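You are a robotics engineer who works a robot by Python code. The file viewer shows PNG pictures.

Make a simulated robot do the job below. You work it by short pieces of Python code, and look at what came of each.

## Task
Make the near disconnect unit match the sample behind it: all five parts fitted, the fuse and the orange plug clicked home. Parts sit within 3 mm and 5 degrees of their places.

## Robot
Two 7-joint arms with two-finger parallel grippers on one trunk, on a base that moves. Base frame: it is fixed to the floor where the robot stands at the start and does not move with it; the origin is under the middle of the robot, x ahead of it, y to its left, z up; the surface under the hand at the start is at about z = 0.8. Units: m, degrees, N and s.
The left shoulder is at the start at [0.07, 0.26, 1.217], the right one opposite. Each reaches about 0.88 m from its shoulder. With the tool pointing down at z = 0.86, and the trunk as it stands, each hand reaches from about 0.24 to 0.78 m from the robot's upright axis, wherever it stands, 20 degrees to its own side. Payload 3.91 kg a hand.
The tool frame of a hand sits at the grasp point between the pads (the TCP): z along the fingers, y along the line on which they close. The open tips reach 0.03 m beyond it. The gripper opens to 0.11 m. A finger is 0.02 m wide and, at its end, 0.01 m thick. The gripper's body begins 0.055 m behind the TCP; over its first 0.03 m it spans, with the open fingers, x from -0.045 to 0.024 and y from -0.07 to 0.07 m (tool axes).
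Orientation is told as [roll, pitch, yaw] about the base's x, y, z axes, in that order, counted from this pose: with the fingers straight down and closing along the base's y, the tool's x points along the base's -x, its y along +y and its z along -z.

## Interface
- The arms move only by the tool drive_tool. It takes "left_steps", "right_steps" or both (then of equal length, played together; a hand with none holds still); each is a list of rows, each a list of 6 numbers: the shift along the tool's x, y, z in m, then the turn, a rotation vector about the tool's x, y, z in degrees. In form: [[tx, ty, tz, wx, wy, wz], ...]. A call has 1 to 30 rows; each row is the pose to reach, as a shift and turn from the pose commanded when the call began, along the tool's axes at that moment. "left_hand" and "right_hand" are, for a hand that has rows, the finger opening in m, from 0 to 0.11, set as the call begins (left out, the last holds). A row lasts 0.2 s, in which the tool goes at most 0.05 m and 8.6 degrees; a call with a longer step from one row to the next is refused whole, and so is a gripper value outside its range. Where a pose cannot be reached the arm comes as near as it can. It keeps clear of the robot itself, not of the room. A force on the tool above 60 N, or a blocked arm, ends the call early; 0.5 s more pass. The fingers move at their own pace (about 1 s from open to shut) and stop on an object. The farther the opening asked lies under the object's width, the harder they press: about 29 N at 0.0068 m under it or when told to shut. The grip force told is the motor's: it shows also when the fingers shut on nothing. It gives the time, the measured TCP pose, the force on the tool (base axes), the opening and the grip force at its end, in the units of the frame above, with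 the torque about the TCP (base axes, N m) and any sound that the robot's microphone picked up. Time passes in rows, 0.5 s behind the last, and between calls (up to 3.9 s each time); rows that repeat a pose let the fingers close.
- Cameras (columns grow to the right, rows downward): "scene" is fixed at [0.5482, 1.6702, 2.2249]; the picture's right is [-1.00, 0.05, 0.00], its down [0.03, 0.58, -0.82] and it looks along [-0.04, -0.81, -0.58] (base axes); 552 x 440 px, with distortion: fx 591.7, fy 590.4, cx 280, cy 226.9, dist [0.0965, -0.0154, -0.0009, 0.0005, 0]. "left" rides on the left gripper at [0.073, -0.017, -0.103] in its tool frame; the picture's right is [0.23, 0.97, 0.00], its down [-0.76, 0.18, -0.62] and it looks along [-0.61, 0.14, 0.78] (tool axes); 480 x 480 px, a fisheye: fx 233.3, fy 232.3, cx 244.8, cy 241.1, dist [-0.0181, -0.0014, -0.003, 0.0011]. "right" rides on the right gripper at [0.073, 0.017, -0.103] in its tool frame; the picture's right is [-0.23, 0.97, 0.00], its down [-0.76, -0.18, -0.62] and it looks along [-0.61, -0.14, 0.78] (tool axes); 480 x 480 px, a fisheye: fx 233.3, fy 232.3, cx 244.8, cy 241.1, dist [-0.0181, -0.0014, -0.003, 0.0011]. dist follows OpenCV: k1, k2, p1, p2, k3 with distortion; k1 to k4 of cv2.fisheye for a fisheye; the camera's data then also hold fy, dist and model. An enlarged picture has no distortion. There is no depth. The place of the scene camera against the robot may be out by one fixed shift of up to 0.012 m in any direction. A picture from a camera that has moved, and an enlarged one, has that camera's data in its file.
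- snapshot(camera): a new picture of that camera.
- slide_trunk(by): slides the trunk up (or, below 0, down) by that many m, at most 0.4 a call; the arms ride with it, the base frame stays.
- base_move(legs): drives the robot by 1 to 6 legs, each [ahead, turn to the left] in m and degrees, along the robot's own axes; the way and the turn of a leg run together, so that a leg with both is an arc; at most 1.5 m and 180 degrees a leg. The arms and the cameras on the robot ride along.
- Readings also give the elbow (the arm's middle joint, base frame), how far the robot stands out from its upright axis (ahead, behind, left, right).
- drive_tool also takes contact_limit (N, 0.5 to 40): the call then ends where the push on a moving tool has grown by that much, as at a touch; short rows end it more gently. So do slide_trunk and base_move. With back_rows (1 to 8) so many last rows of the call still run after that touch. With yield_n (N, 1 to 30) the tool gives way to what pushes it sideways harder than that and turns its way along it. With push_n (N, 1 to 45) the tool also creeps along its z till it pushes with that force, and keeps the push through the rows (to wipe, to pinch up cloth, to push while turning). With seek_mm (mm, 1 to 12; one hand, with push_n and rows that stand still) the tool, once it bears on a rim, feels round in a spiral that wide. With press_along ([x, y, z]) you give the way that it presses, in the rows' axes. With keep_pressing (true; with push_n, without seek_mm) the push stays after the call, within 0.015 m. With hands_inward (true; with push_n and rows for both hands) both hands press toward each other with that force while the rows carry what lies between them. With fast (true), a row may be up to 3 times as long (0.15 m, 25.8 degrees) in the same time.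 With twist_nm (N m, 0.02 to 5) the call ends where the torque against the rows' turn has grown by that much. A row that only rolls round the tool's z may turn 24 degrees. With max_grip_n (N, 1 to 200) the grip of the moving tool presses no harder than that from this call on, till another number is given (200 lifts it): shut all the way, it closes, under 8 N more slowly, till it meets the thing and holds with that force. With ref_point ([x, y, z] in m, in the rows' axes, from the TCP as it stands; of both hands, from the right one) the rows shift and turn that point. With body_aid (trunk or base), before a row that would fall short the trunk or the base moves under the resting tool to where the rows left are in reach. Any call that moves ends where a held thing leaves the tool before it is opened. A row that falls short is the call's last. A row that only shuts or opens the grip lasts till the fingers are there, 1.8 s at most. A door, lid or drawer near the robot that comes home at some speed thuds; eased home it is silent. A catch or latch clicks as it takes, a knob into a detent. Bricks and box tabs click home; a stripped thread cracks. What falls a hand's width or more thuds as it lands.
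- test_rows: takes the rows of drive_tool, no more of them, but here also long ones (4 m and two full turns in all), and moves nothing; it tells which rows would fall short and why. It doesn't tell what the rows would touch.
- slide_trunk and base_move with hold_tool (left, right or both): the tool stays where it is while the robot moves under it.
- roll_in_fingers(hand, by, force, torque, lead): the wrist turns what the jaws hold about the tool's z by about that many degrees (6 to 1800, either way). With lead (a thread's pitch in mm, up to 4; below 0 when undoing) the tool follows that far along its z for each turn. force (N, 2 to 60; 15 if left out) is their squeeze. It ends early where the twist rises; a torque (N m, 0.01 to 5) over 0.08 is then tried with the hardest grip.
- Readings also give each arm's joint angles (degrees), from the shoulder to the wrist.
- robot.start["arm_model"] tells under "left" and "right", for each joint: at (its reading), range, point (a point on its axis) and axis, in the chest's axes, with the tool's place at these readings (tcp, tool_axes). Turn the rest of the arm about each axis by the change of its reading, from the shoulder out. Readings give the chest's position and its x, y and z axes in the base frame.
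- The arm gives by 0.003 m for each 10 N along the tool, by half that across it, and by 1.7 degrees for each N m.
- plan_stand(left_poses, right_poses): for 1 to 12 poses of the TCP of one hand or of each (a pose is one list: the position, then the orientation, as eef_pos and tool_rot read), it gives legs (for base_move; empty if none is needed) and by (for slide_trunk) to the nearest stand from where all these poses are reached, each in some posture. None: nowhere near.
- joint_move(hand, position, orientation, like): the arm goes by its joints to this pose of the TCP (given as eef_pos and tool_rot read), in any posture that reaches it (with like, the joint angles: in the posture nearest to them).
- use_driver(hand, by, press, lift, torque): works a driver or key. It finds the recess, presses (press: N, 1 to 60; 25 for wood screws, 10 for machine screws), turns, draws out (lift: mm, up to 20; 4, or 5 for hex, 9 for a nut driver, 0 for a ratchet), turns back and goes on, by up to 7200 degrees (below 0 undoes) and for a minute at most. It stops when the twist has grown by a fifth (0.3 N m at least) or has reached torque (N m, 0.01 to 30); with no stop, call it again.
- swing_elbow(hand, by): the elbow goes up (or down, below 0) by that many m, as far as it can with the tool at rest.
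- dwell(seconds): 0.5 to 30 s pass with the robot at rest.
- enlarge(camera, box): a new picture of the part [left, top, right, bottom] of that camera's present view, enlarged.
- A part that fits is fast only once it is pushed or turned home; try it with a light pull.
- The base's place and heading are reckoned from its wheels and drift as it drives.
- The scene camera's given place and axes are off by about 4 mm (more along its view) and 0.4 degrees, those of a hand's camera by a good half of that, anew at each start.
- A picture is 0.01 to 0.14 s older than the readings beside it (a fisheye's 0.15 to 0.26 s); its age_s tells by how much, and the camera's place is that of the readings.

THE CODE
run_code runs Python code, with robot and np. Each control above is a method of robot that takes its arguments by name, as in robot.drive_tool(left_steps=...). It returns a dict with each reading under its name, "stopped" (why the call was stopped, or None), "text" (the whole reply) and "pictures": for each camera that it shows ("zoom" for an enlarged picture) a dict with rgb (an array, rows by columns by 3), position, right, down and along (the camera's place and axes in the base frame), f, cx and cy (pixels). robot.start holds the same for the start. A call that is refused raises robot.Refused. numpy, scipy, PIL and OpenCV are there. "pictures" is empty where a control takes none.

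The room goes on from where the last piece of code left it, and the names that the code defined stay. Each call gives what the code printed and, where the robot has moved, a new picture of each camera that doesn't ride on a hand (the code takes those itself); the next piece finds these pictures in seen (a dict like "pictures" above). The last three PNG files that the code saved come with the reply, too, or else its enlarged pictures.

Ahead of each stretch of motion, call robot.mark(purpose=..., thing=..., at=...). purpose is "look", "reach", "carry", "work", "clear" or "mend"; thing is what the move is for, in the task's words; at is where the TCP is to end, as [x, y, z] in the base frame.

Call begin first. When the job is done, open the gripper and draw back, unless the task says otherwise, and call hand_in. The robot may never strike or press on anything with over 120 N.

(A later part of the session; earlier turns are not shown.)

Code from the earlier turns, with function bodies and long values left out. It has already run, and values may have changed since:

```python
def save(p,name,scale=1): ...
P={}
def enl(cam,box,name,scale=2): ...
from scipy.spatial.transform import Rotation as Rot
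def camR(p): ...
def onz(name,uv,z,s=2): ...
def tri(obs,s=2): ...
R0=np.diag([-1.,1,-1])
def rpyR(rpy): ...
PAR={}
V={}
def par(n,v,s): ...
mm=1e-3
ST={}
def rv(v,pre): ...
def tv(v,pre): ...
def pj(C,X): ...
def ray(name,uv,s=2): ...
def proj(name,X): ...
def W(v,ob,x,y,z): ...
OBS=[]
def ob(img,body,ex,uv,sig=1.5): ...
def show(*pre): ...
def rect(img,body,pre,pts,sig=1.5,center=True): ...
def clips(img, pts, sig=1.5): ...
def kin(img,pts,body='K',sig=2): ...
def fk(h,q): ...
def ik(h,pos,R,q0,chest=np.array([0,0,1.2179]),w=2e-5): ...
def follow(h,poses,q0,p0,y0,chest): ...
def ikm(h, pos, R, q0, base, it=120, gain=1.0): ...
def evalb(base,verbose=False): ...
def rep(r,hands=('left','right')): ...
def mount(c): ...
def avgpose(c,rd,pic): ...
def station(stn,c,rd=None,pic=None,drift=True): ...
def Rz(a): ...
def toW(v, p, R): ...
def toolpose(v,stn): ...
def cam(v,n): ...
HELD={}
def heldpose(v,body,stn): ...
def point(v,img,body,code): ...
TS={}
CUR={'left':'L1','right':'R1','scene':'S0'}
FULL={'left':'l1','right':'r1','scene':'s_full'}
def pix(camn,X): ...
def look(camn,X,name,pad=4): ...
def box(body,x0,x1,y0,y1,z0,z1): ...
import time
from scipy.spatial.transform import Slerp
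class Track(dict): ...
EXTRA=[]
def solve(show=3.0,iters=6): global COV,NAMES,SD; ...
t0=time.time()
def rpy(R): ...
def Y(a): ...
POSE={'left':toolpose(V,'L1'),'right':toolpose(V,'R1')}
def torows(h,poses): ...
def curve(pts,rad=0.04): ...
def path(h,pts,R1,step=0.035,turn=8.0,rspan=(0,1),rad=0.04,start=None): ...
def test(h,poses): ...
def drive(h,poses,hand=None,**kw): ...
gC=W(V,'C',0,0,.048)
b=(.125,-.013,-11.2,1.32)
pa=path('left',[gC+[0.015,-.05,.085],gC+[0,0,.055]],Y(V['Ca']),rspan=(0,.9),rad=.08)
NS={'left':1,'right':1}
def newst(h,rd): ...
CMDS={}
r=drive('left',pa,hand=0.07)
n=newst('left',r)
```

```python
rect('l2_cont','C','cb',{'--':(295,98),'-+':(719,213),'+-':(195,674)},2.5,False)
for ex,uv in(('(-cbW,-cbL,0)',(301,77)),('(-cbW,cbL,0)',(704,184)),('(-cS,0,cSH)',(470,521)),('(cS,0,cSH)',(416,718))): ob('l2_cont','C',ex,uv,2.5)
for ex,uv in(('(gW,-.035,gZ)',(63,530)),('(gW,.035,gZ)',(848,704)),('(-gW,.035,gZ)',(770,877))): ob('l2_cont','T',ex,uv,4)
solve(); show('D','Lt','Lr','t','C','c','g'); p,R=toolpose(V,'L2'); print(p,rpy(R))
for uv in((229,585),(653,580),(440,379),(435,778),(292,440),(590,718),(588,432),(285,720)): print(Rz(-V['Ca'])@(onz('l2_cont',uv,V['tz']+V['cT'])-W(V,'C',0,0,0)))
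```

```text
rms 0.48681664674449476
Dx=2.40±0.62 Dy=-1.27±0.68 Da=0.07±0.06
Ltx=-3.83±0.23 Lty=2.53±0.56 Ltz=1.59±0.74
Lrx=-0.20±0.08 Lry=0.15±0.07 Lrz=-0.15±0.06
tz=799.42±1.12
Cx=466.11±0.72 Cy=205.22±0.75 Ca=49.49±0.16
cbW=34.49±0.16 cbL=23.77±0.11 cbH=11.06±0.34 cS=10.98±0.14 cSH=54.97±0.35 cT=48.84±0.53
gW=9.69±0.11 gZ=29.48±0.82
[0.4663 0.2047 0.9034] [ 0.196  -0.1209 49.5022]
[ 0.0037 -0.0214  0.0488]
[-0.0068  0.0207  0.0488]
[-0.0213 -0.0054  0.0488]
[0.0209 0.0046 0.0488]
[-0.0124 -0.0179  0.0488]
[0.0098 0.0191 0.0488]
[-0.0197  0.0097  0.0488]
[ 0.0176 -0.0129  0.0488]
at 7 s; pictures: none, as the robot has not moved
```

```python
POSE['left']=toolpose(V,'L2'); gC=W(V,'C',0,0,.048)
r=drive('left',path('left',[gC],Y(V['Ca']),step=.02),hand=0.056)
r=drive('left',[POSE['left']],hand=0.0)
n=newst('left',r)
look('left',box('C',-.035,.035,-.024,.024,0,.055),'l3_cont',4)
```

```text
stopped: None t 8.4
left [0.4655, 0.2073, 0.8475] [0.0, 0.2, 49.4] F [0.0, -0.5, 0.5] T [-0.01, -0.02, -0.04] w 0.0557 g 0.0 [73.4, 41.9, -124.8, 128.4, -58.1, -37.0, -129.8]
   left joints allow a turn about the tool's z of : [40.0, -300.0]
chest [0.1247, -0.0127, 1.317] [0.1205, -0.0105, -11.2]
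  aim [0.4661 0.2052 0.8474] [ 0.     0.    49.494] meas(W) [0.4676 0.2064 0.8475] [ 0.     0.2   49.469]
stopped: None t 9.4
left [0.4653, 0.2071, 0.847] [-0.4, 0.0, 49.4] F [0.2, 0.0, 0.6] T [0.02, -0.04, -0.03] w 0.0437 g 29.0 [73.2, 41.8, -124.8, 128.6, -58.1, -37.8, -129.5]
   left_mean force : [-0.1, 0.0, 0.41]
   right_mean force : [0.03, 0.08, -0.03]
   left joints allow a turn about the tool's z of : [40.0, -300.0]
chest [0.1246, -0.0126, 1.317] [0.1205, -0.0105, -11.2]
  aim [0.4661 0.2052 0.8474] [ 0.     0.    49.494] meas(W) [0.4674 0.2062 0.847 ] [-0.4    0.    49.469]
L3 readings mean [0.4672 0.2063 0.8478] [-0.4524 -0.1069 49.5531]
l3_cont 2.69 times; it has an f, cx and cy of its own (480, 480, 3) {'f': 628.1, 'cx': 192.0, 'cy': 354.5}
at 9 s; pictures: scene, l3_cont.png
```

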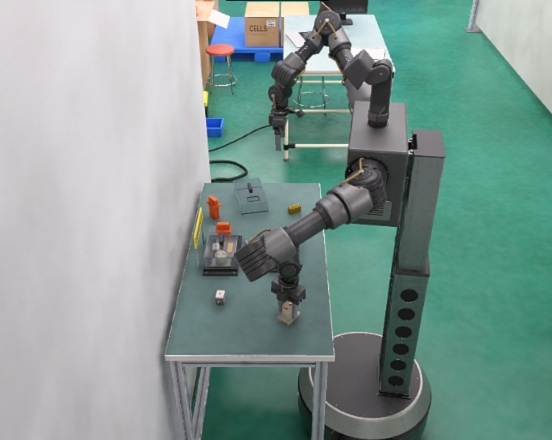

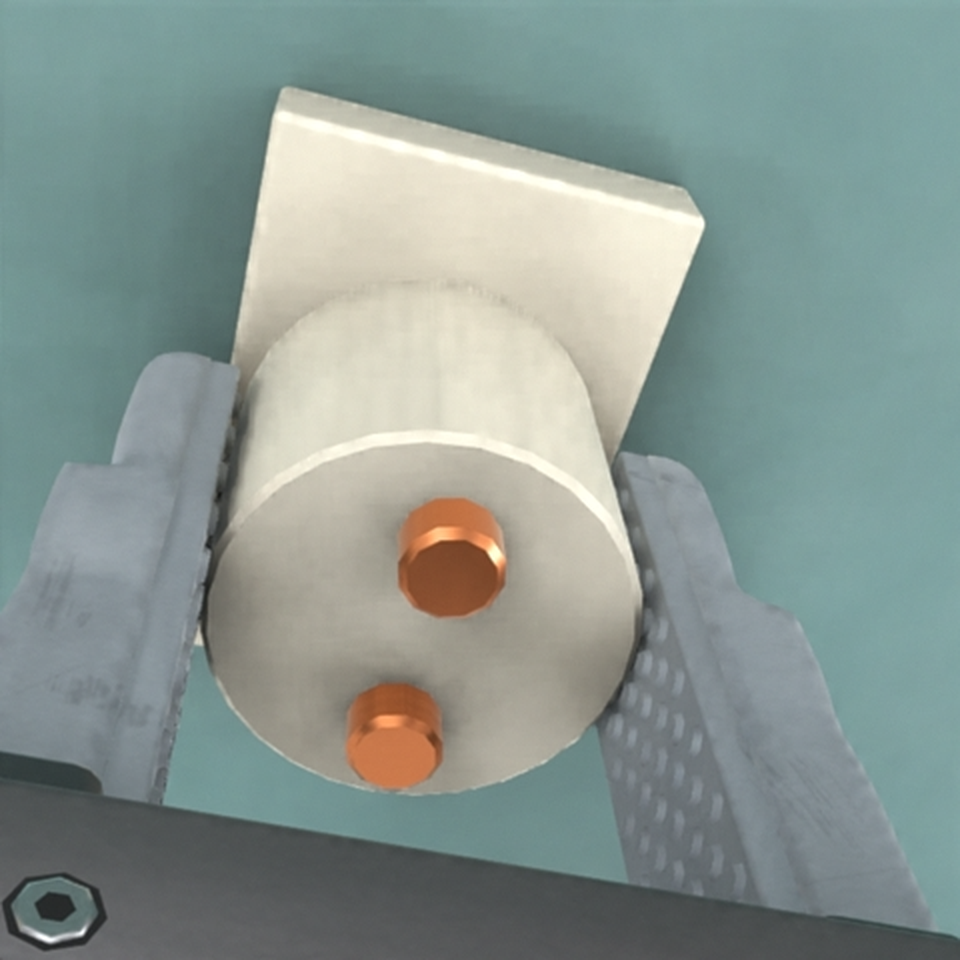

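```python
def hold(name,body,stn):
    tp,tR=toolpose(V,stn); HELD[name]=(tR.T@(W(V,body,0,0,0)-tp),tR.T@Rz(V[body+'a']))
    for a in 'xyz': par(name+'_t'+a,0,3*mm); par(name+'_r'+a,0,1.5)
def inhand(name):
    p0,Rr=HELD[name]; return p0+tv(V,name+'_t'),rv(V,name+'_r')@Rr
def toolfor(name,pos,Rb):
    p,R=inhand(name); tR=Rb@R.T; return np.array(pos)-tR@p,tR
def inunit(name,stn):
    p,R=heldpose(V,name,stn); Q=Rz(V['Ua']); return Q.T@(p-W(V,'U',0,0,0))*1000,Rot.from_matrix(Q.T@R).as_euler('xyz',degrees=True)
hold('HC','C','L3')
def cont_obs(img,body,pts):
    for ex,uv in zip(('(-cbW,-cbL,cbH)','(-cbW,cbL,cbH)','(-cbW,-cbL,0)','(-cbW,cbL,0)','(-cS,0,cSH)','(cS,0,cSH)'),pts):
        if uv: ob(img,body,ex,uv,2.5)
cont_obs('l3_cont','HC',[(274,113),(707,222),(283,84),(686,187),(451,578),(394,757)])
for ex,uv in(('(gW,-.02185,gZ)',(240,366)),('(gW,.02185,gZ)',(619,449))): ob('l3_cont','T',ex,uv,4)
def ontable(name,stn):
    def f(v):
        p,R=heldpose(v,name,stn); return np.array([(p[2]-v['tz'])/.0003,R[0,2]/.005,R[1,2]/.005])
    EXTRA.append(f)
ontable('HC','L3')
solve(); p,R=inhand('HC'); print(p,Rot.from_matrix(R0@R).as_euler('xyz',degrees=True))
tp,tR=toolfor('HC',W(V,'U',V['ucX'],V['ucY'],.028),Rz(V['Ua'])); print(tp,rpy(tR))
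tR=Y(rpy(tR)[2])
robot.mark(purpose='carry',thing='contactor',at=[float(x) for x in tp-[0,0,.02]])
pa=path('left',[POSE['left'][0]+[0,0,.055],tp+[0,0,.03],tp],tR,rspan=(.08,.85),rad=.04)
r=drive('left',pa)
n=newst('left',r); save(P[n],n+'.png',2)
look('left',box('U',-.045,.035,.025,.1,.02,.03),'l4_cont',2)
```

```text
rms 0.487771955166099
[0.0002 0.0004 0.0479] [0.42   0.2981 0.0731]
[ 0.4714 -0.0892  0.8754] [-0.4196 -0.2986 -3.3959]
stopped: stopped in row 5 (left hand): the held thing left the tool; the commanded pose is now the measured one t 10.9
left [0.4652, 0.135, 0.8994] [-0.4, 0.1, 32.9] F [-0.3, 0.2, 0.4] T [-0.01, 0.01, 0.0] w 0.0003 g 22.3 [81.5, 26.5, -122.9, 134.4, -67.1, -30.9, -122.1]
   left joints allow a turn about the tool's z of : [50.0, -290.0]
   stopped in row 5 (left hand) : the held thing left the tool; the commanded pose is now the measured one
chest [0.1234, -0.0111, 1.318] [0.1205, -0.0105, -11.2]
  aim [ 0.4714 -0.0892  0.8754] [ 0.      0.     -3.3959] meas(W) [0.4674 0.1341 0.8994] [-0.4     0.1    32.9689]
L4 readings mean [0.4674 0.1349 0.9   ] [-0.3907  0.0714 32.9824]
l4_cont 1.44 times; it has an f, cx and cy of its own (480, 480, 3) {'f': 336.5, 'cx': 721.5, 'cy': 721.5}
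at 11 s; pictures: scene, l4.png, l4_cont.png
```

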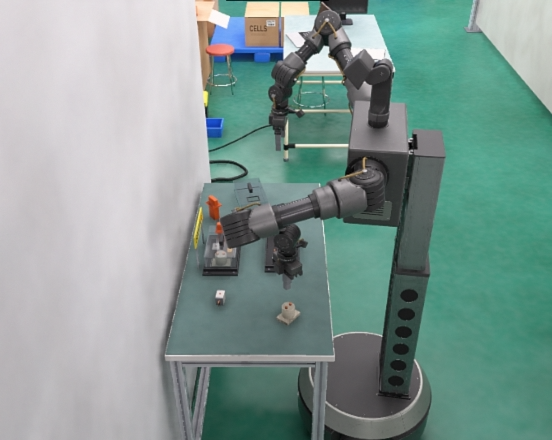

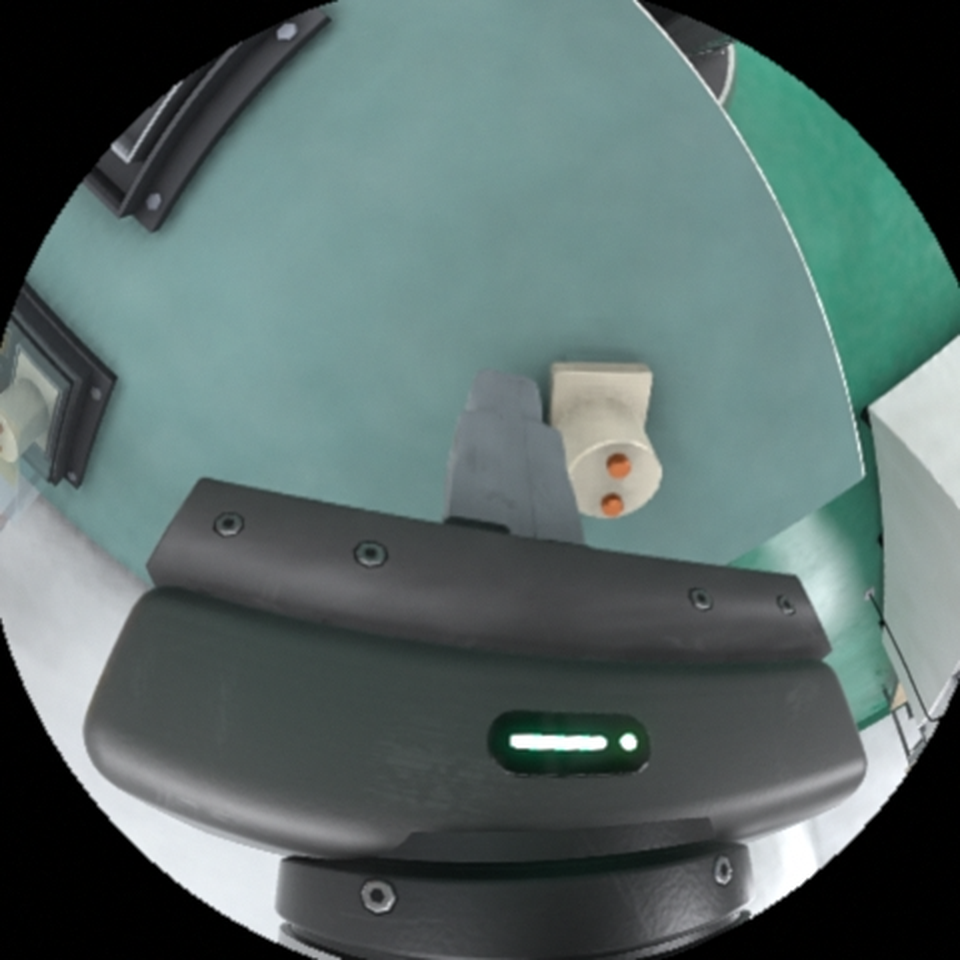

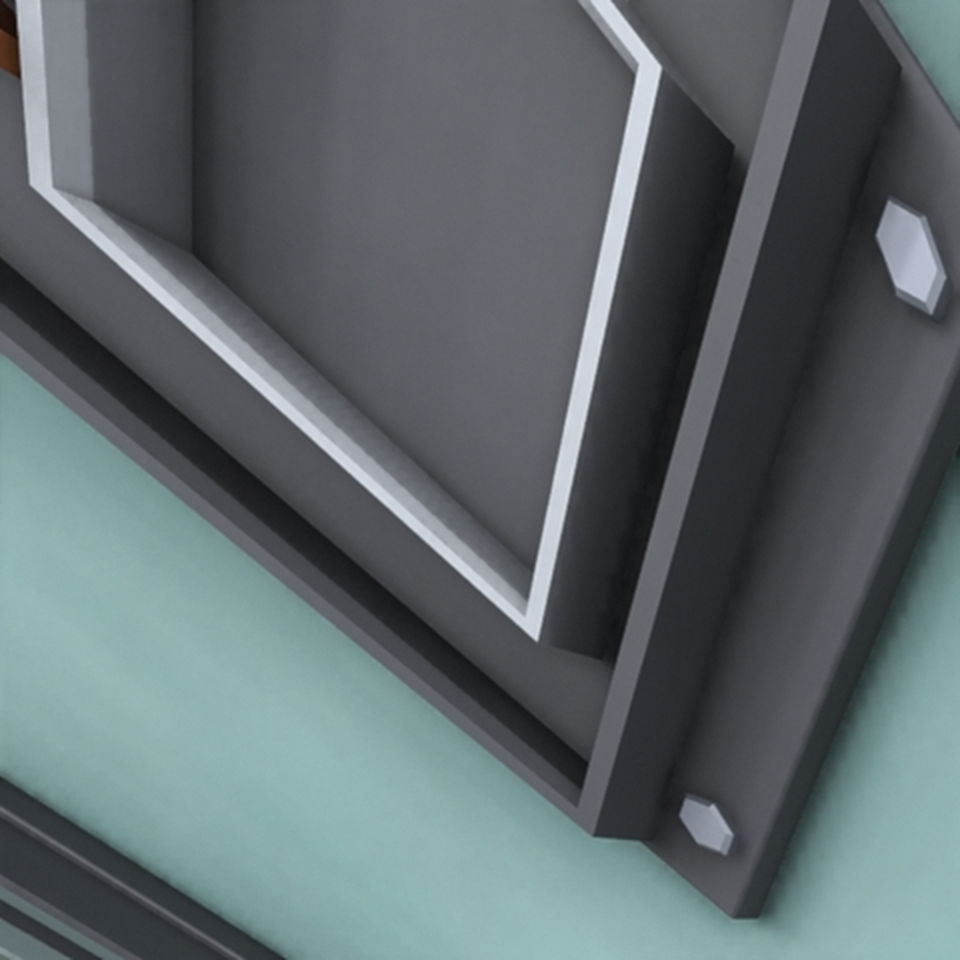

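```python
print(r['text'])
look('left',box('C',-.04,.04,-.03,.03,0,.055),'l4_c',4)
enl('scene',[263,292,313,332],'s_cont2');ST['s_cont2']='S0'
print(proj('l4_c',[W(V,'C',*eval(e,{},V)) for e in('(-cbW,-cbL,cbH)','(-cbW,cbL,cbH)','(-cbW,-cbL,0)','(-cbW,cbL,0)','(-cS,0,cSH)','(cS,0,cSH)')]))
```

```text
time: 10.9
left_eef_pos: [0.4652, 0.135, 0.8994]
left_tool_rot: [-0.4, 0.1, 32.9]
left_ft_force: [-0.3, 0.2, 0.4]
left_wrist_torque: [-0.01, 0.01, 0.0]
left_grip_width: 0.0003
left_grasp_force: 22.3
left_joint angles: [81.5, 26.5, -122.9, 134.4, -67.1, -30.9, -122.1]
left_elbow: [0.6098, 0.3052, 1.2509]
right_eef_pos: [0.456, -0.4859, 1.1342]
right_tool_rot: [0.0, -0.1, -11.4]
right_ft_force: [-0.2, -0.1, 0.3]
right_wrist_torque: [-0.03, 0.0, 0.04]
right_grip_width: 0.11
right_grasp_force: 0.0
right_joint angles: [-34.5, 136.0, 19.8, 124.8, -49.8, 17.0, 153.2]
right_elbow: [0.2733, -0.5693, 1.5306]
left joints allow a turn about the tool's z of: [50.0, -290.0]
trunk travel left (down, up): [-0.828, 0.112]
robot x, y, heading: [0.1205, -0.0105, -11.2]
stands out: [0.492, 0.284, 0.483, 0.596]
chest position: [0.1234, -0.0111, 1.318]
chest axes: [[0.9808, -0.1952, 0.0004], [0.1952, 0.9808, -0.0011], [-0.0001, 0.0012, 1.0]]
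stopped in row 5 (left hand): the held thing left the tool; the commanded pose is now the measured one
l4_c 3.90 times; it has an f, cx and cy of its own (480, 480, 3) {'f': 909.8, 'cx': -32.9, 'cy': 308.6}
s_cont2 11.06 times; it has an f, cx and cy of its own (443, 552, 3) {'f': 6544.5, 'cx': 187.5, 'cy': -720.2}
[[181.2958 169.2248]
 [607.0767 148.2967]
 [171.7185 128.0963]
 [579.7688 107.6771]
 [452.4643 559.9364]
 [428.0579 721.0195]]
at 11 s; pictures: l4_c.png, s_cont2.png
```

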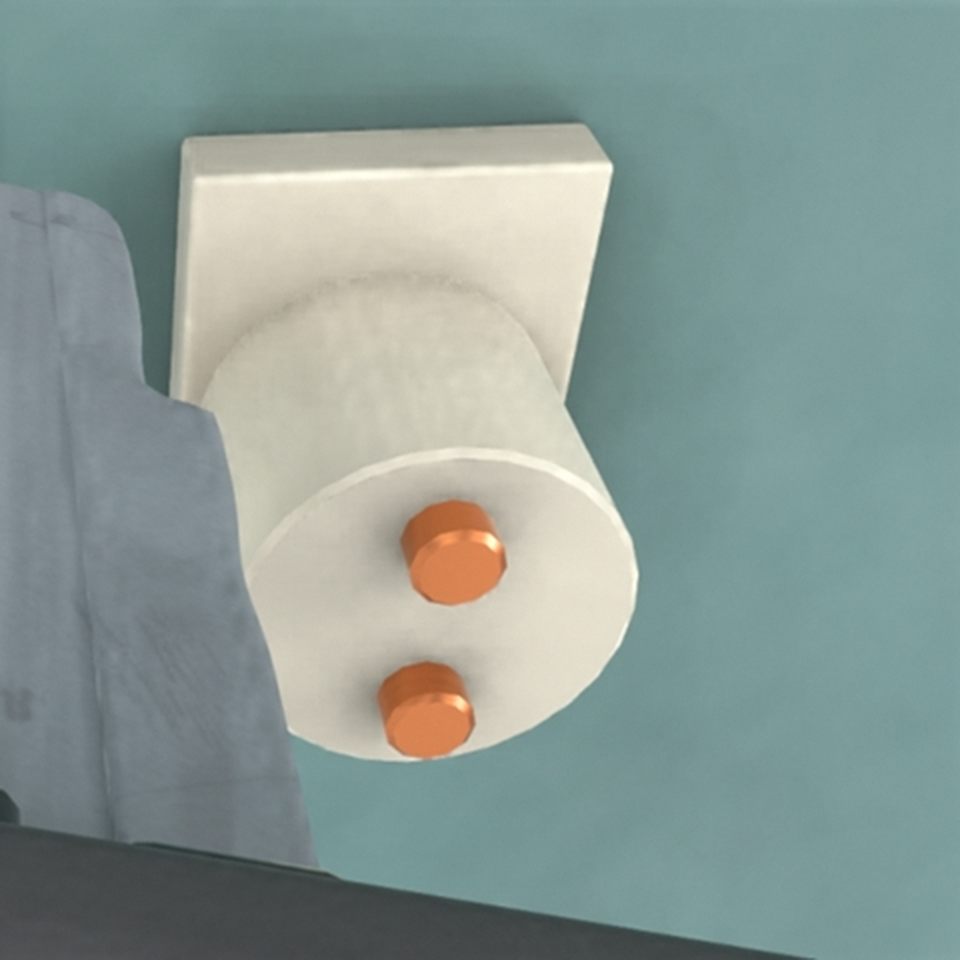

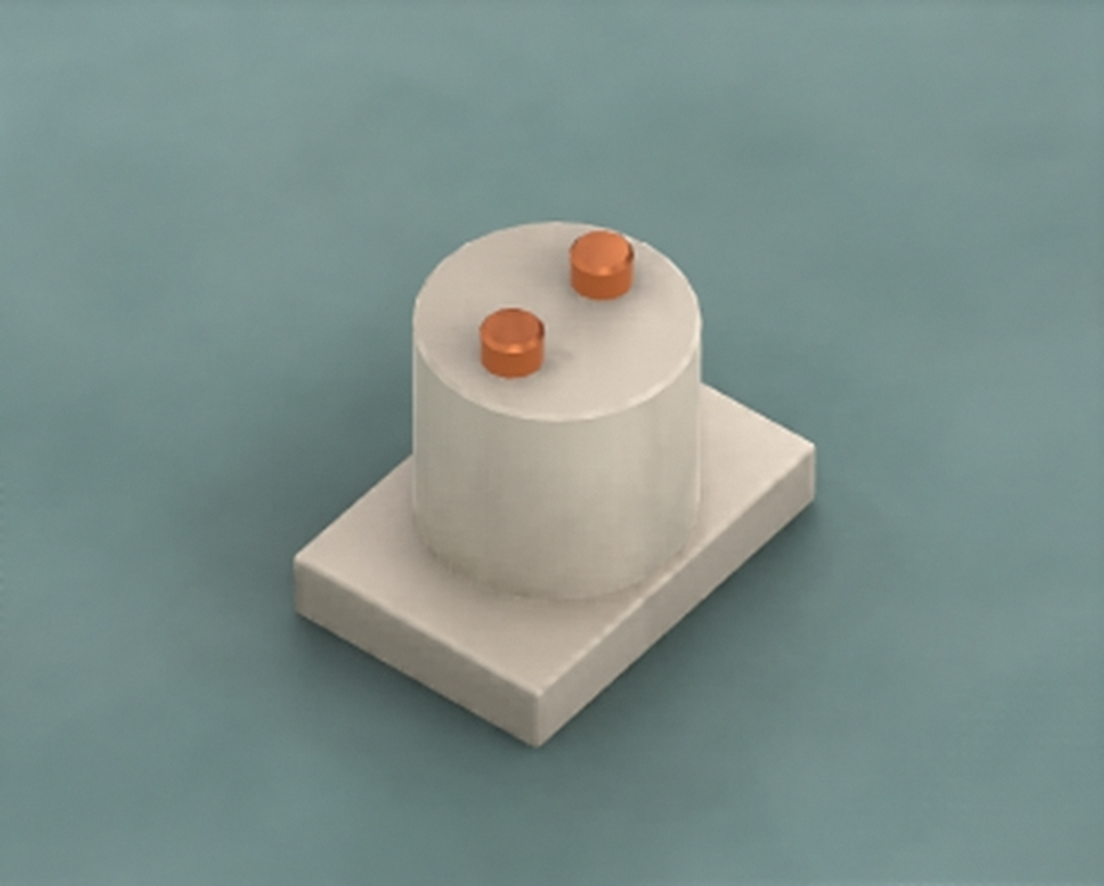

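```python
par('Qx',V['Cx'],.02);par('Qy',V['Cy'],.02);par('Qa',V['Ca'],10)
cont_obs('l4_c','Q',[(191,179),(614,166),(181,138),(585,123),(458,571),(429,730)])
rect('s_cont2','Q','cb',{'-+':(815,447),'++':(538,694),'+-':(295,559)},2.5,False)
ob('s_cont2','Q','(-cS,0,cSH)',(602,249),2);ob('s_cont2','Q','(cS,0,cSH)',(512,327),2)
rect('l4_cont','U','uc',{'+-':(30,184),'++':(539,641),'-+':(662,67)},3); rect('l4_cont','U','ub',{'-+':(910,253),'++':(705,824)},3,False)
solve(); show('Q','C','D'); POSE['left']=toolpose(V,'L4'); print(POSE['left'][0],rpy(POSE['left'][1]))
gC=W(V,'Q',0,0,.0445)
robot.mark(purpose='mend',thing='contactor',at=[float(x) for x in gC])
r=drive('left',path('left',[gC+[0,0,.056],gC],Y(V['Qa']),step=.015,rspan=(0,.55),rad=.015),hand=0.064)
```

```text
rms 0.4887693624468763
Qx=466.18±0.72 Qy=205.52±0.74 Qa=48.45±0.22
Cx=466.54±0.70 Cy=205.82±0.70 Ca=49.45±0.16
Dx=2.28±0.59 Dy=-1.82±0.66 Da=0.07±0.05
[0.4665 0.1329 0.9006] [-0.4019  0.1023 32.9516]
stopped: None t 13.3
left [0.4636, 0.2084, 0.8421] [0.1, -0.1, 48.2] F [0.6, 0.2, 1.2] T [0.02, 0.04, 0.02] w 0.0639 g 0.1 [72.9, 41.7, -125.3, 127.8, -57.5, -37.6, -131.5]
   left joints allow a turn about the tool's z of : [40.0, -300.0]
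chest [0.1242, -0.0126, 1.3177] [0.1205, -0.0105, -11.2]
  aim [0.4662 0.2055 0.8431] [ 0.      0.     48.4476] meas(W) [0.4656 0.207  0.8421] [ 0.1   -0.1   48.269]
at 13 s; pictures: scene
```

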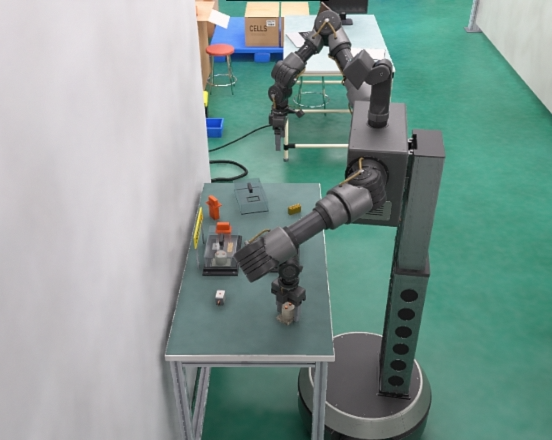

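```python
r=drive('left',[POSE['left']]*2,hand=0.0)
p,R=POSE['left']
r=drive('left',[(p+[0,0,z],R) for z in(.001,.003,.0055,.008)])
n=newst('left',r)
look('left',box('Q',-.035,.035,-.024,.024,0.008,.063),'l5_cont',4)
enl('scene',[263,292,313,332],'s_cont3');ST['s_cont3']='S0'
```

```text
stopped: None t 14.4
left [0.4636, 0.2082, 0.8421] [0.0, -0.1, 48.3] F [0.9, 1.1, 0.9] T [-0.11, 0.02, 0.04] w 0.0436 g 28.7 [72.8, 41.7, -125.3, 127.8, -57.5, -37.7, -131.4]
   left_mean force : [0.25, -0.25, 0.4]
   right_mean force : [-0.07, 0.14, 0.15]
   left joints allow a turn about the tool's z of : [40.0, -300.0]
chest [0.1241, -0.0126, 1.3177] [0.1205, -0.0105, -11.2]
  aim [0.4662 0.2055 0.8431] [ 0.      0.     48.4476] meas(W) [0.4656 0.2068 0.8421] [ 0.    -0.1   48.369]
stopped: None t 15.6
left [0.4637, 0.2072, 0.8513] [0.0, -0.1, 48.3] F [-0.3, -0.1, -3.0] T [0.02, -0.01, 0.03] w 0.0436 g 29.3 [74.0, 41.5, -125.2, 129.4, -58.8, -37.4, -129.4]
   left joints allow a turn about the tool's z of : [40.0, -300.0]
chest [0.1243, -0.0122, 1.3177] [0.1205, -0.0105, -11.2]
  aim [0.4662 0.2055 0.8511] [ 0.      0.     48.4476] meas(W) [0.4657 0.2058 0.8513] [ 0.    -0.1   48.369]
L5 readings mean [0.466  0.2063 0.8519] [-0.0006 -0.1489 48.3499]
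l5_cont 2.65 times; it has an f, cx and cy of its own (480, 480, 3) {'f': 619.3, 'cx': 197.6, 'cy': 341.7}
s_cont3 11.06 times; it has an f, cx and cy of its own (443, 552, 3) {'f': 6544.5, 'cx': 187.5, 'cy': -720.2}
at 16 s; pictures: scene, l5_cont.png, s_cont3.png
```

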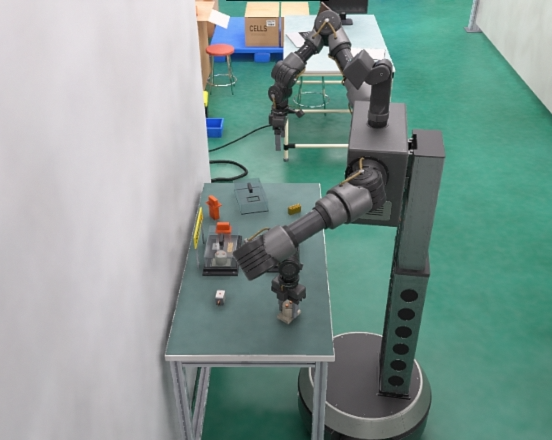

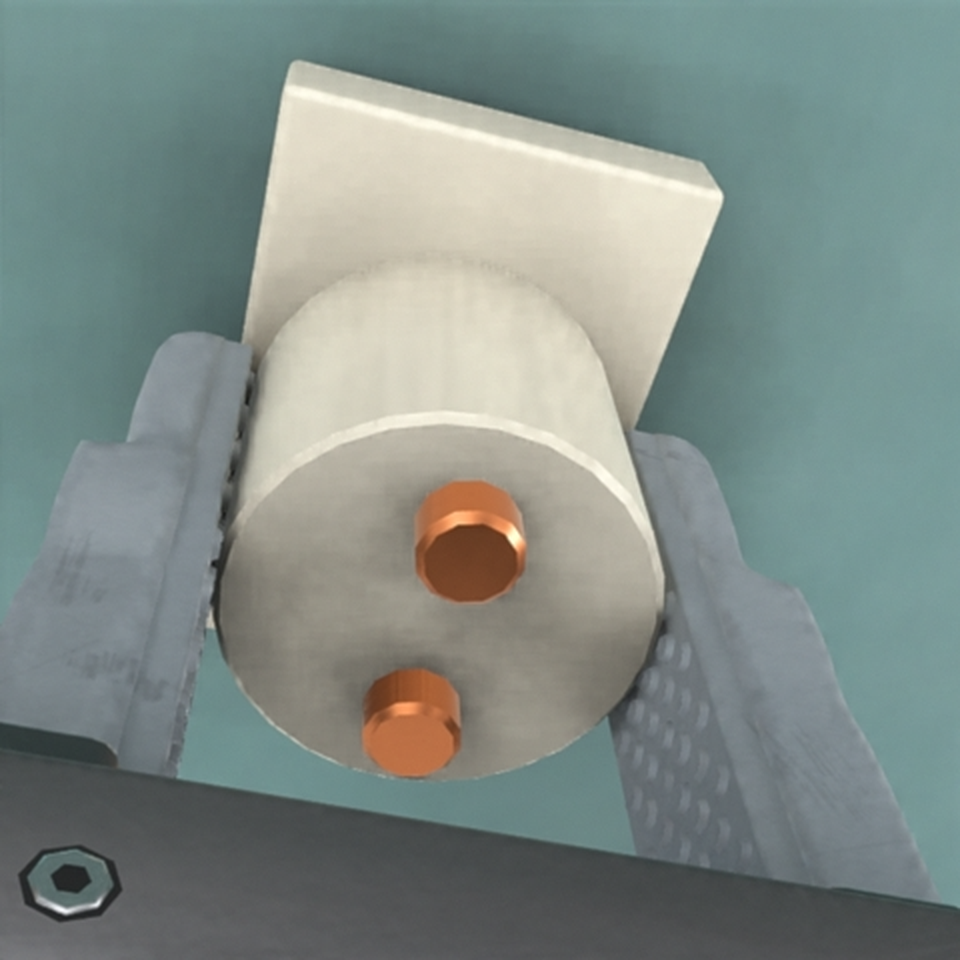

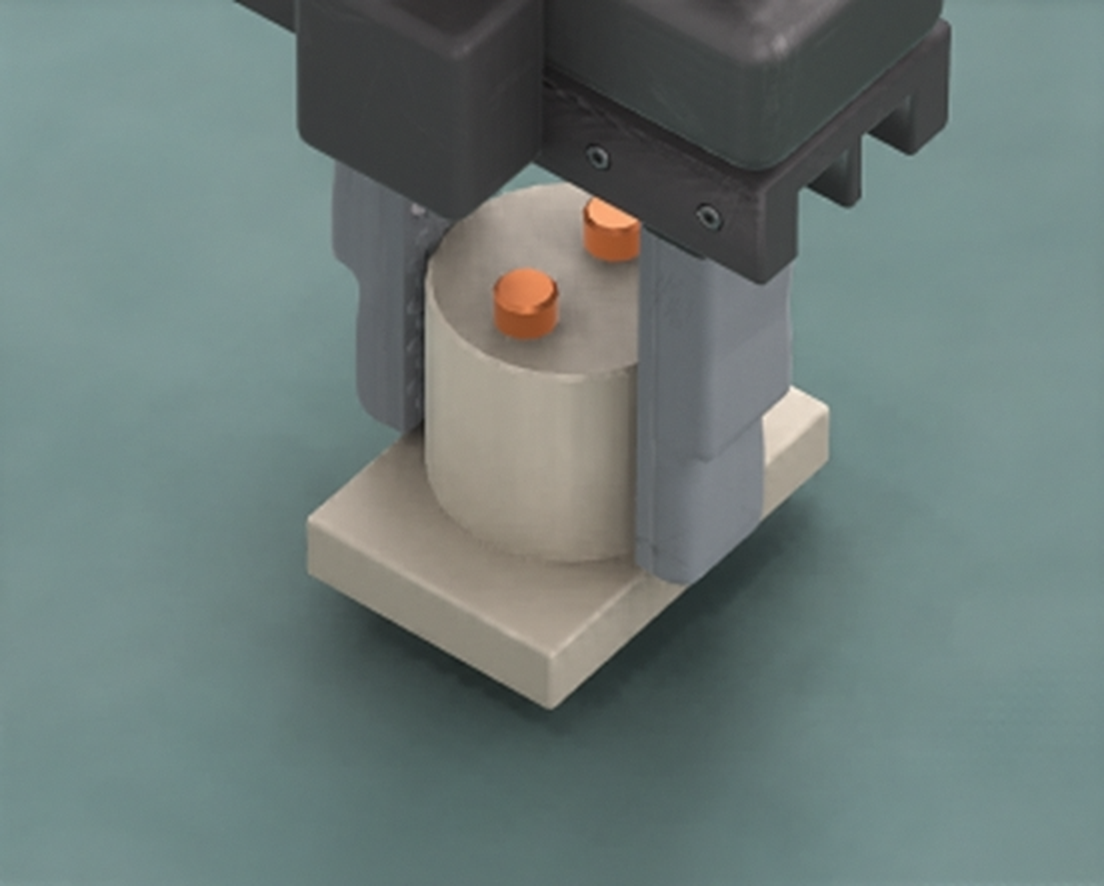

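```python
hold('HQ','Q','L5'); HELD['HQ']=(HELD['HQ'][0]-[0,0,.008],HELD['HQ'][1])
cont_obs('l5_cont','HQ',[(284,88),(725,195),(293,57),(704,162),(469,564),(410,745)])
TS[('s_cont3','HQ')]='L5'
rect('s_cont3','HQ','cb',{'-+':(830,408),'++':(552,655),'+-':(307,519)},2.5,False); ob('s_cont3','HQ','(cS,0,cSH)',(526,287),2); ob('s_cont3','HQ','(cbW,cbL,0)',(552,711),2.5)
solve(); p,R=inhand('HQ'); print(p,Rot.from_matrix(R0@R).as_euler('xyz',degrees=True))
POSE['left']=toolpose(V,'L5')
assert p[2]<0.047
tp,tR=toolfor('HQ',W(V,'U',V['ucX'],V['ucY'],.028),Rz(V['Ua'])); print(tp,rpy(tR))
robot.mark(purpose='carry',thing='contactor',at=[float(x) for x in tp-[0,0,.02]])
pa=path('left',[POSE['left'][0]+[0,-.01,.03],tp+[0,0.01,.013],tp],tR,step=.025,rspan=(.08,.85),rad=.03)
r=drive('left',pa)
n=newst('left',r); save(P[n],n+'.png',2)
look('left',box('U',-.045,.035,.025,.1,.02,.03),'l6_cont',2)
look('scene',box('U',-.065,.065,.0,.12,.0,.06),'s_c4',2)
```

```text
rms 0.4894746088718446
[0.0018 0.0002 0.0446] [0.035  0.4495 0.1091]
[ 0.4732 -0.0892  0.8712] [-0.0342 -0.4495 -3.4827]
stopped: None t 19.1
left [0.4737, -0.0896, 0.8695] [-0.1, -0.2, -3.3] F [-0.1, -0.1, -2.5] T [0.01, 0.01, -0.01] w 0.0436 g 28.9 [78.2, -5.9, -116.3, 100.9, -67.5, -16.4, -155.9]
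   left joints allow a turn about the tool's z of : [20.0, -330.0]
chest [0.1244, -0.0126, 1.3181] [0.1205, -0.0105, -11.2]
  aim [ 0.4732 -0.0892  0.8712] [-0.0342 -0.4495 -3.4827] meas(W) [ 0.476  -0.0909  0.8695] [-0.1    -0.2    -3.2279]
L6 readings mean [ 0.4758 -0.0904  0.8696] [-0.0567 -0.2158 -3.2453]
l6_cont 2.93 times; it has an f, cx and cy of its own (480, 480, 3) {'f': 682.5, 'cx': 194.1, 'cy': 482.9}
s_c4 12.29 times; it has an f, cx and cy of its own (443, 552, 3) {'f': 7273.1, 'cx': 257.4, 'cy': -136.7}
at 19 s; pictures: scene, l6.png, l6_cont.png, s_c4.png
```

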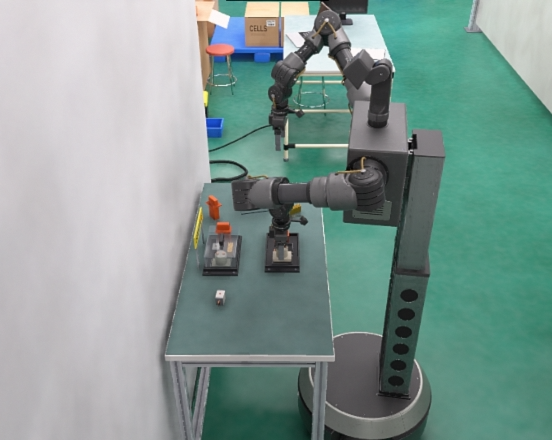

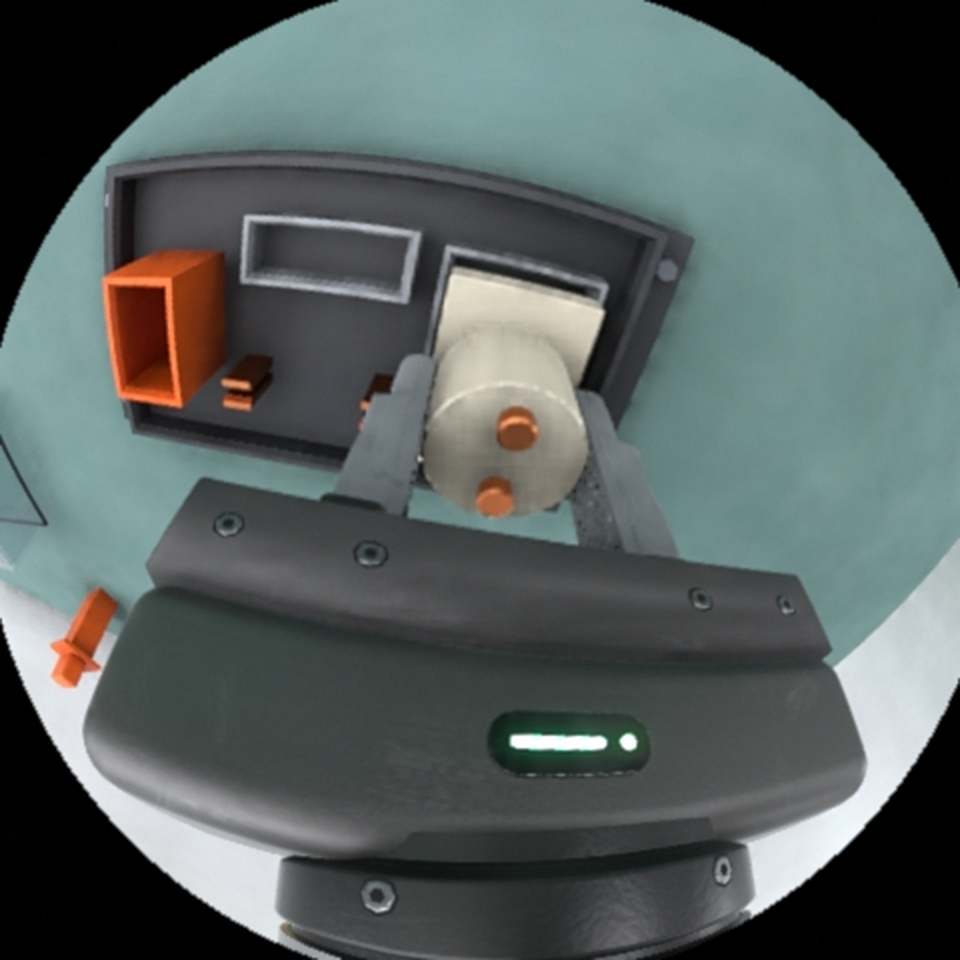

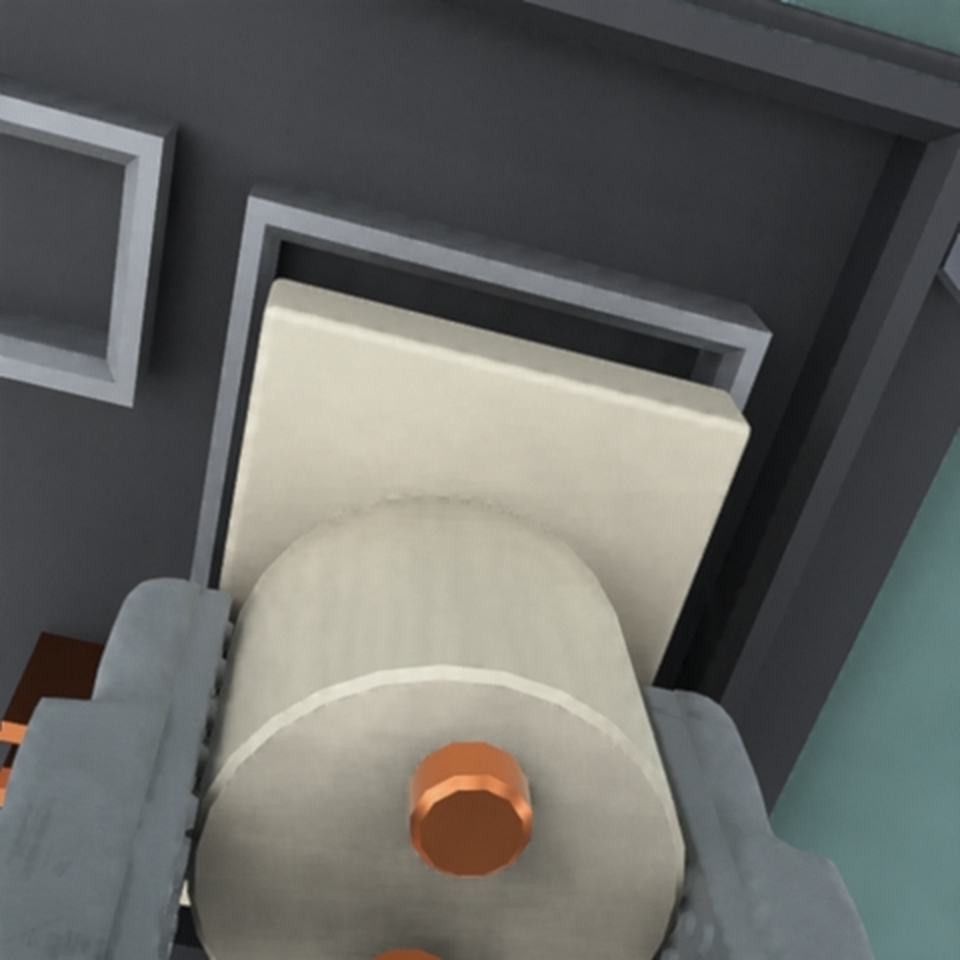

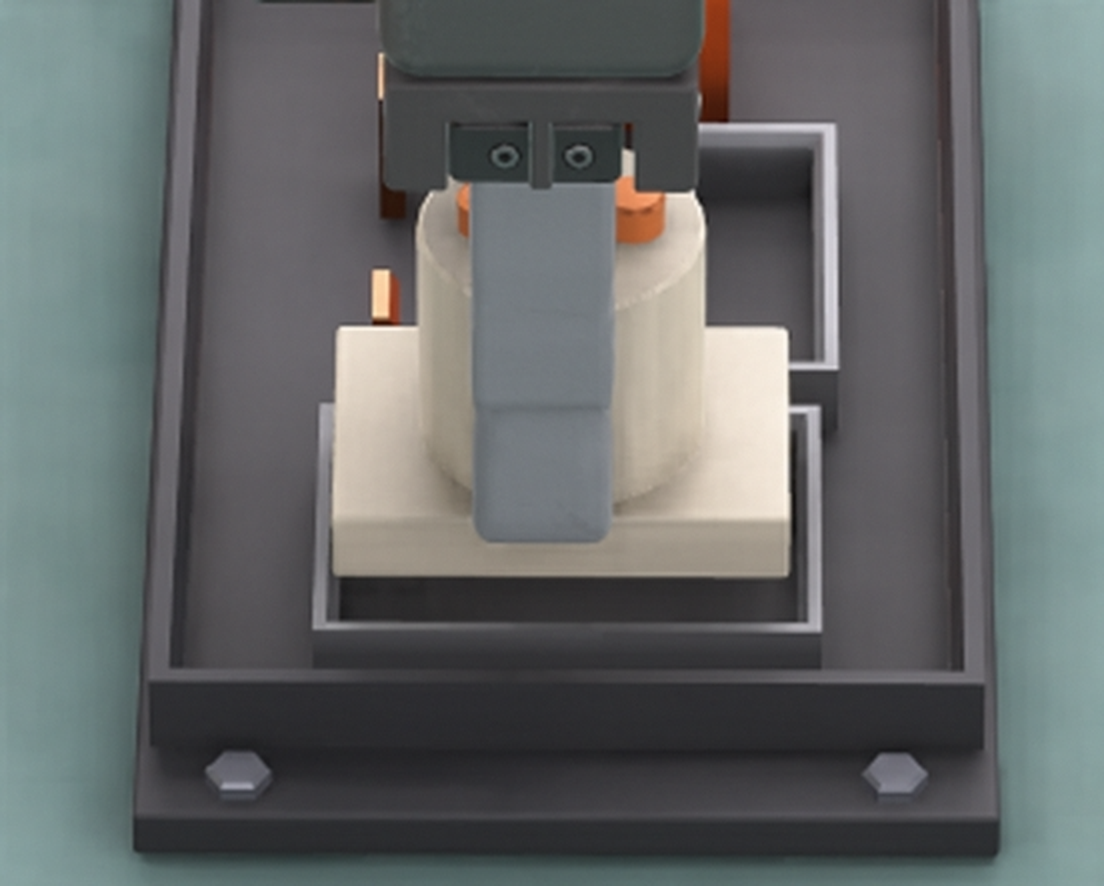

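```python
HELD['HQ2']=inhand('HQ')
for a in 'xyz': par('HQ2_t'+a,0,1*mm); par('HQ2_r'+a,0,.7)
cont_obs('l6_cont','HQ2',[(264,310),(753,429),(275,276),(728,392),(471,832),None])
rect('l6_cont','U','uc',{'--':(247,197),'-+':(772,335)},2); rect('l6_cont','U','ue',{'-+':(164,137),'++':(132,408)},2)
TS[('s_c4','HQ2')]='L6'
rect('s_c4','HQ2','cb',{'+-':(336,326),'--':(789,327),'-+':(790,520),'++':(332,519)},2.5,False); ob('s_c4','HQ2','(cbW,cbL,0)',(333,576),2.5); ob('s_c4','HQ2','(-cbW,cbL,0)',(790,578),2.5)
rect('s_c4','U','uc',{'+-':(320,404),'--':(820,406),'-+':(822,632),'++':(312,630)},2); rect('s_c4','U','ue',{'--':(836,124),'-+':(839,371)},2)
solve(); print(inunit('HQ2','L6')); show('HQ2','D','t')
look('left',box('U',-.045,.035,-.085,-.02,.02,.045),'l6_sock',0)
```

```text
rms 0.4972703275081678
(array([ 0.9687, 63.9215, 26.5701]), array([-0.1398, -0.0133,  0.1911]))
HQ2_tx=-0.17±0.26 HQ2_rx=0.13±0.25 HQ2_ty=-0.06±0.22 HQ2_ry=-0.26±0.26 HQ2_tz=-0.14±0.68 HQ2_rz=-0.01±0.22
Dx=1.85±0.57 Dy=-1.45±0.63 Da=0.06±0.05
tz=798.55±0.73
l6_sock 2.18 times; it has an f, cx and cy of its own (480, 480, 3) {'f': 507.6, 'cx': 718.1, 'cy': 518.5}
at 19 s; pictures: l6_sock.png
```

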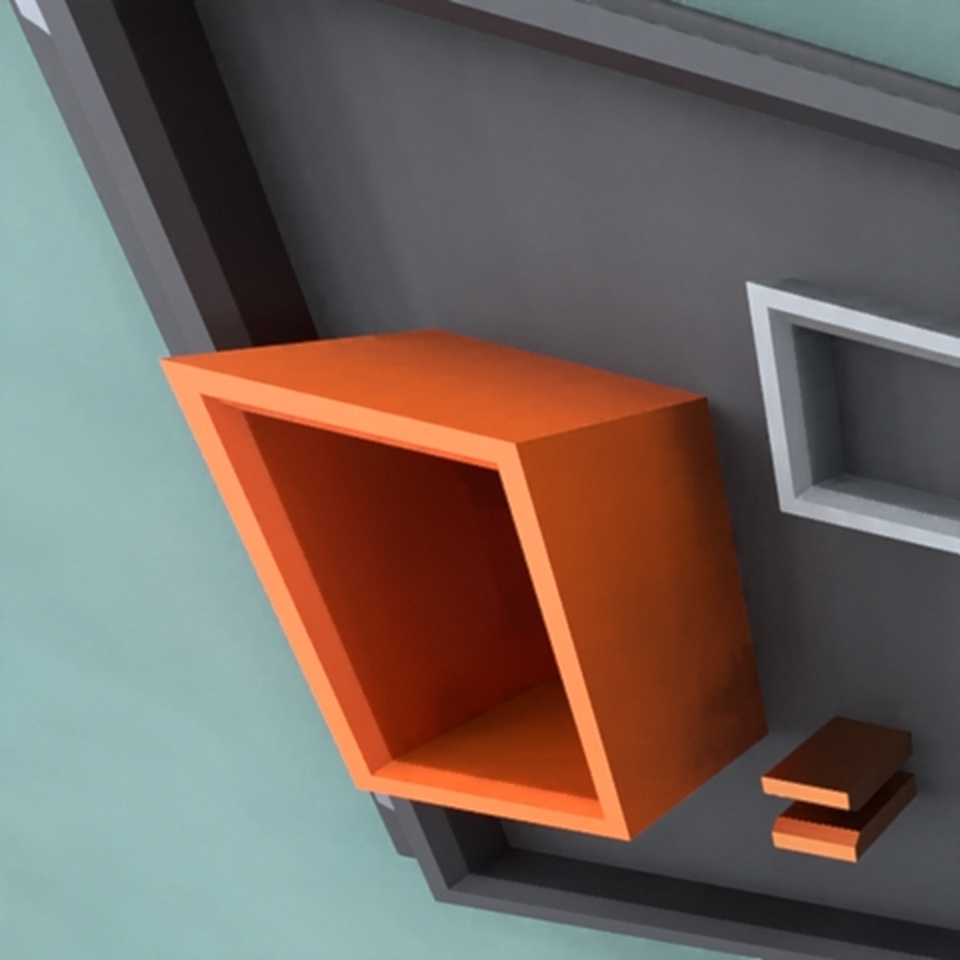

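```python
rect('l6_sock','U','us',{'--':(161,359),'-+':(517,444),'++':(630,840),'+-':(357,788)},2); rect('l6_sock','U','ue',{'--':(747,281),'+-':(781,511)},2)
ob('l6_sock','U','(usX-usW,usY+usL,uF)',(707,398),2.5);ob('l6_sock','U','(usX+usW,usY+usL,uF)',(768,734),2.5)
clips('l6_sock',{'-W-L':(762,776),'-W-M':(848,793),'+W-L':(774,845),'+W-M':(857,862)},2)
solve(); print(inunit('HQ2','L6'))
POSE['left']=toolpose(V,'L6')
ps=[toolfor('HQ2',W(V,'U',V['ucX'],V['ucY'],z),Rz(V['Ua'])) for z in(.024,.0205,.017,.0135,.0105,.008,.006)]
r=drive('left',ps,contact_limit=6)
n=newst('left',r)
look('left',box('U',-.045,.035,.025,.1,.02,.03),'l7_cont',2)
look('scene',box('U',-.065,.065,.0,.12,.0,.06),'s_c5',2)
```

```text
rms 0.49431084560315647
(array([ 0.9396, 63.9142, 26.6076]), array([-0.1507,  0.0624,  0.1592]))
stopped: None t 20.7
left [0.4725, -0.0896, 0.8505] [0.0, -0.1, -3.5] F [-2.1, 0.0, 0.1] T [-0.01, -0.07, 0.01] w 0.0436 g 28.9 [76.2, -6.0, -117.8, 98.4, -65.9, -17.5, -158.1]
   left joints allow a turn about the tool's z of : [20.0, -330.0]
chest [0.1242, -0.0128, 1.3181] [0.1205, -0.0105, -11.2]
  aim [ 0.4732 -0.0893  0.8492] [ 0.0979 -0.2609 -3.4658] meas(W) [ 0.4744 -0.0907  0.8505] [ 0.     -0.1    -3.4451]
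L7 readings mean [ 0.4746 -0.0905  0.851 ] [-0.0002 -0.1574 -3.4501]
l7_cont 2.68 times; it has an f, cx and cy of its own (480, 480, 3) {'f': 626.2, 'cx': 188.8, 'cy': 430.5}
s_c5 12.29 times; it has an f, cx and cy of its own (443, 552, 3) {'f': 7273.1, 'cx': 257.4, 'cy': -136.7}
at 21 s; pictures: scene, l7_cont.png, s_c5.png
```

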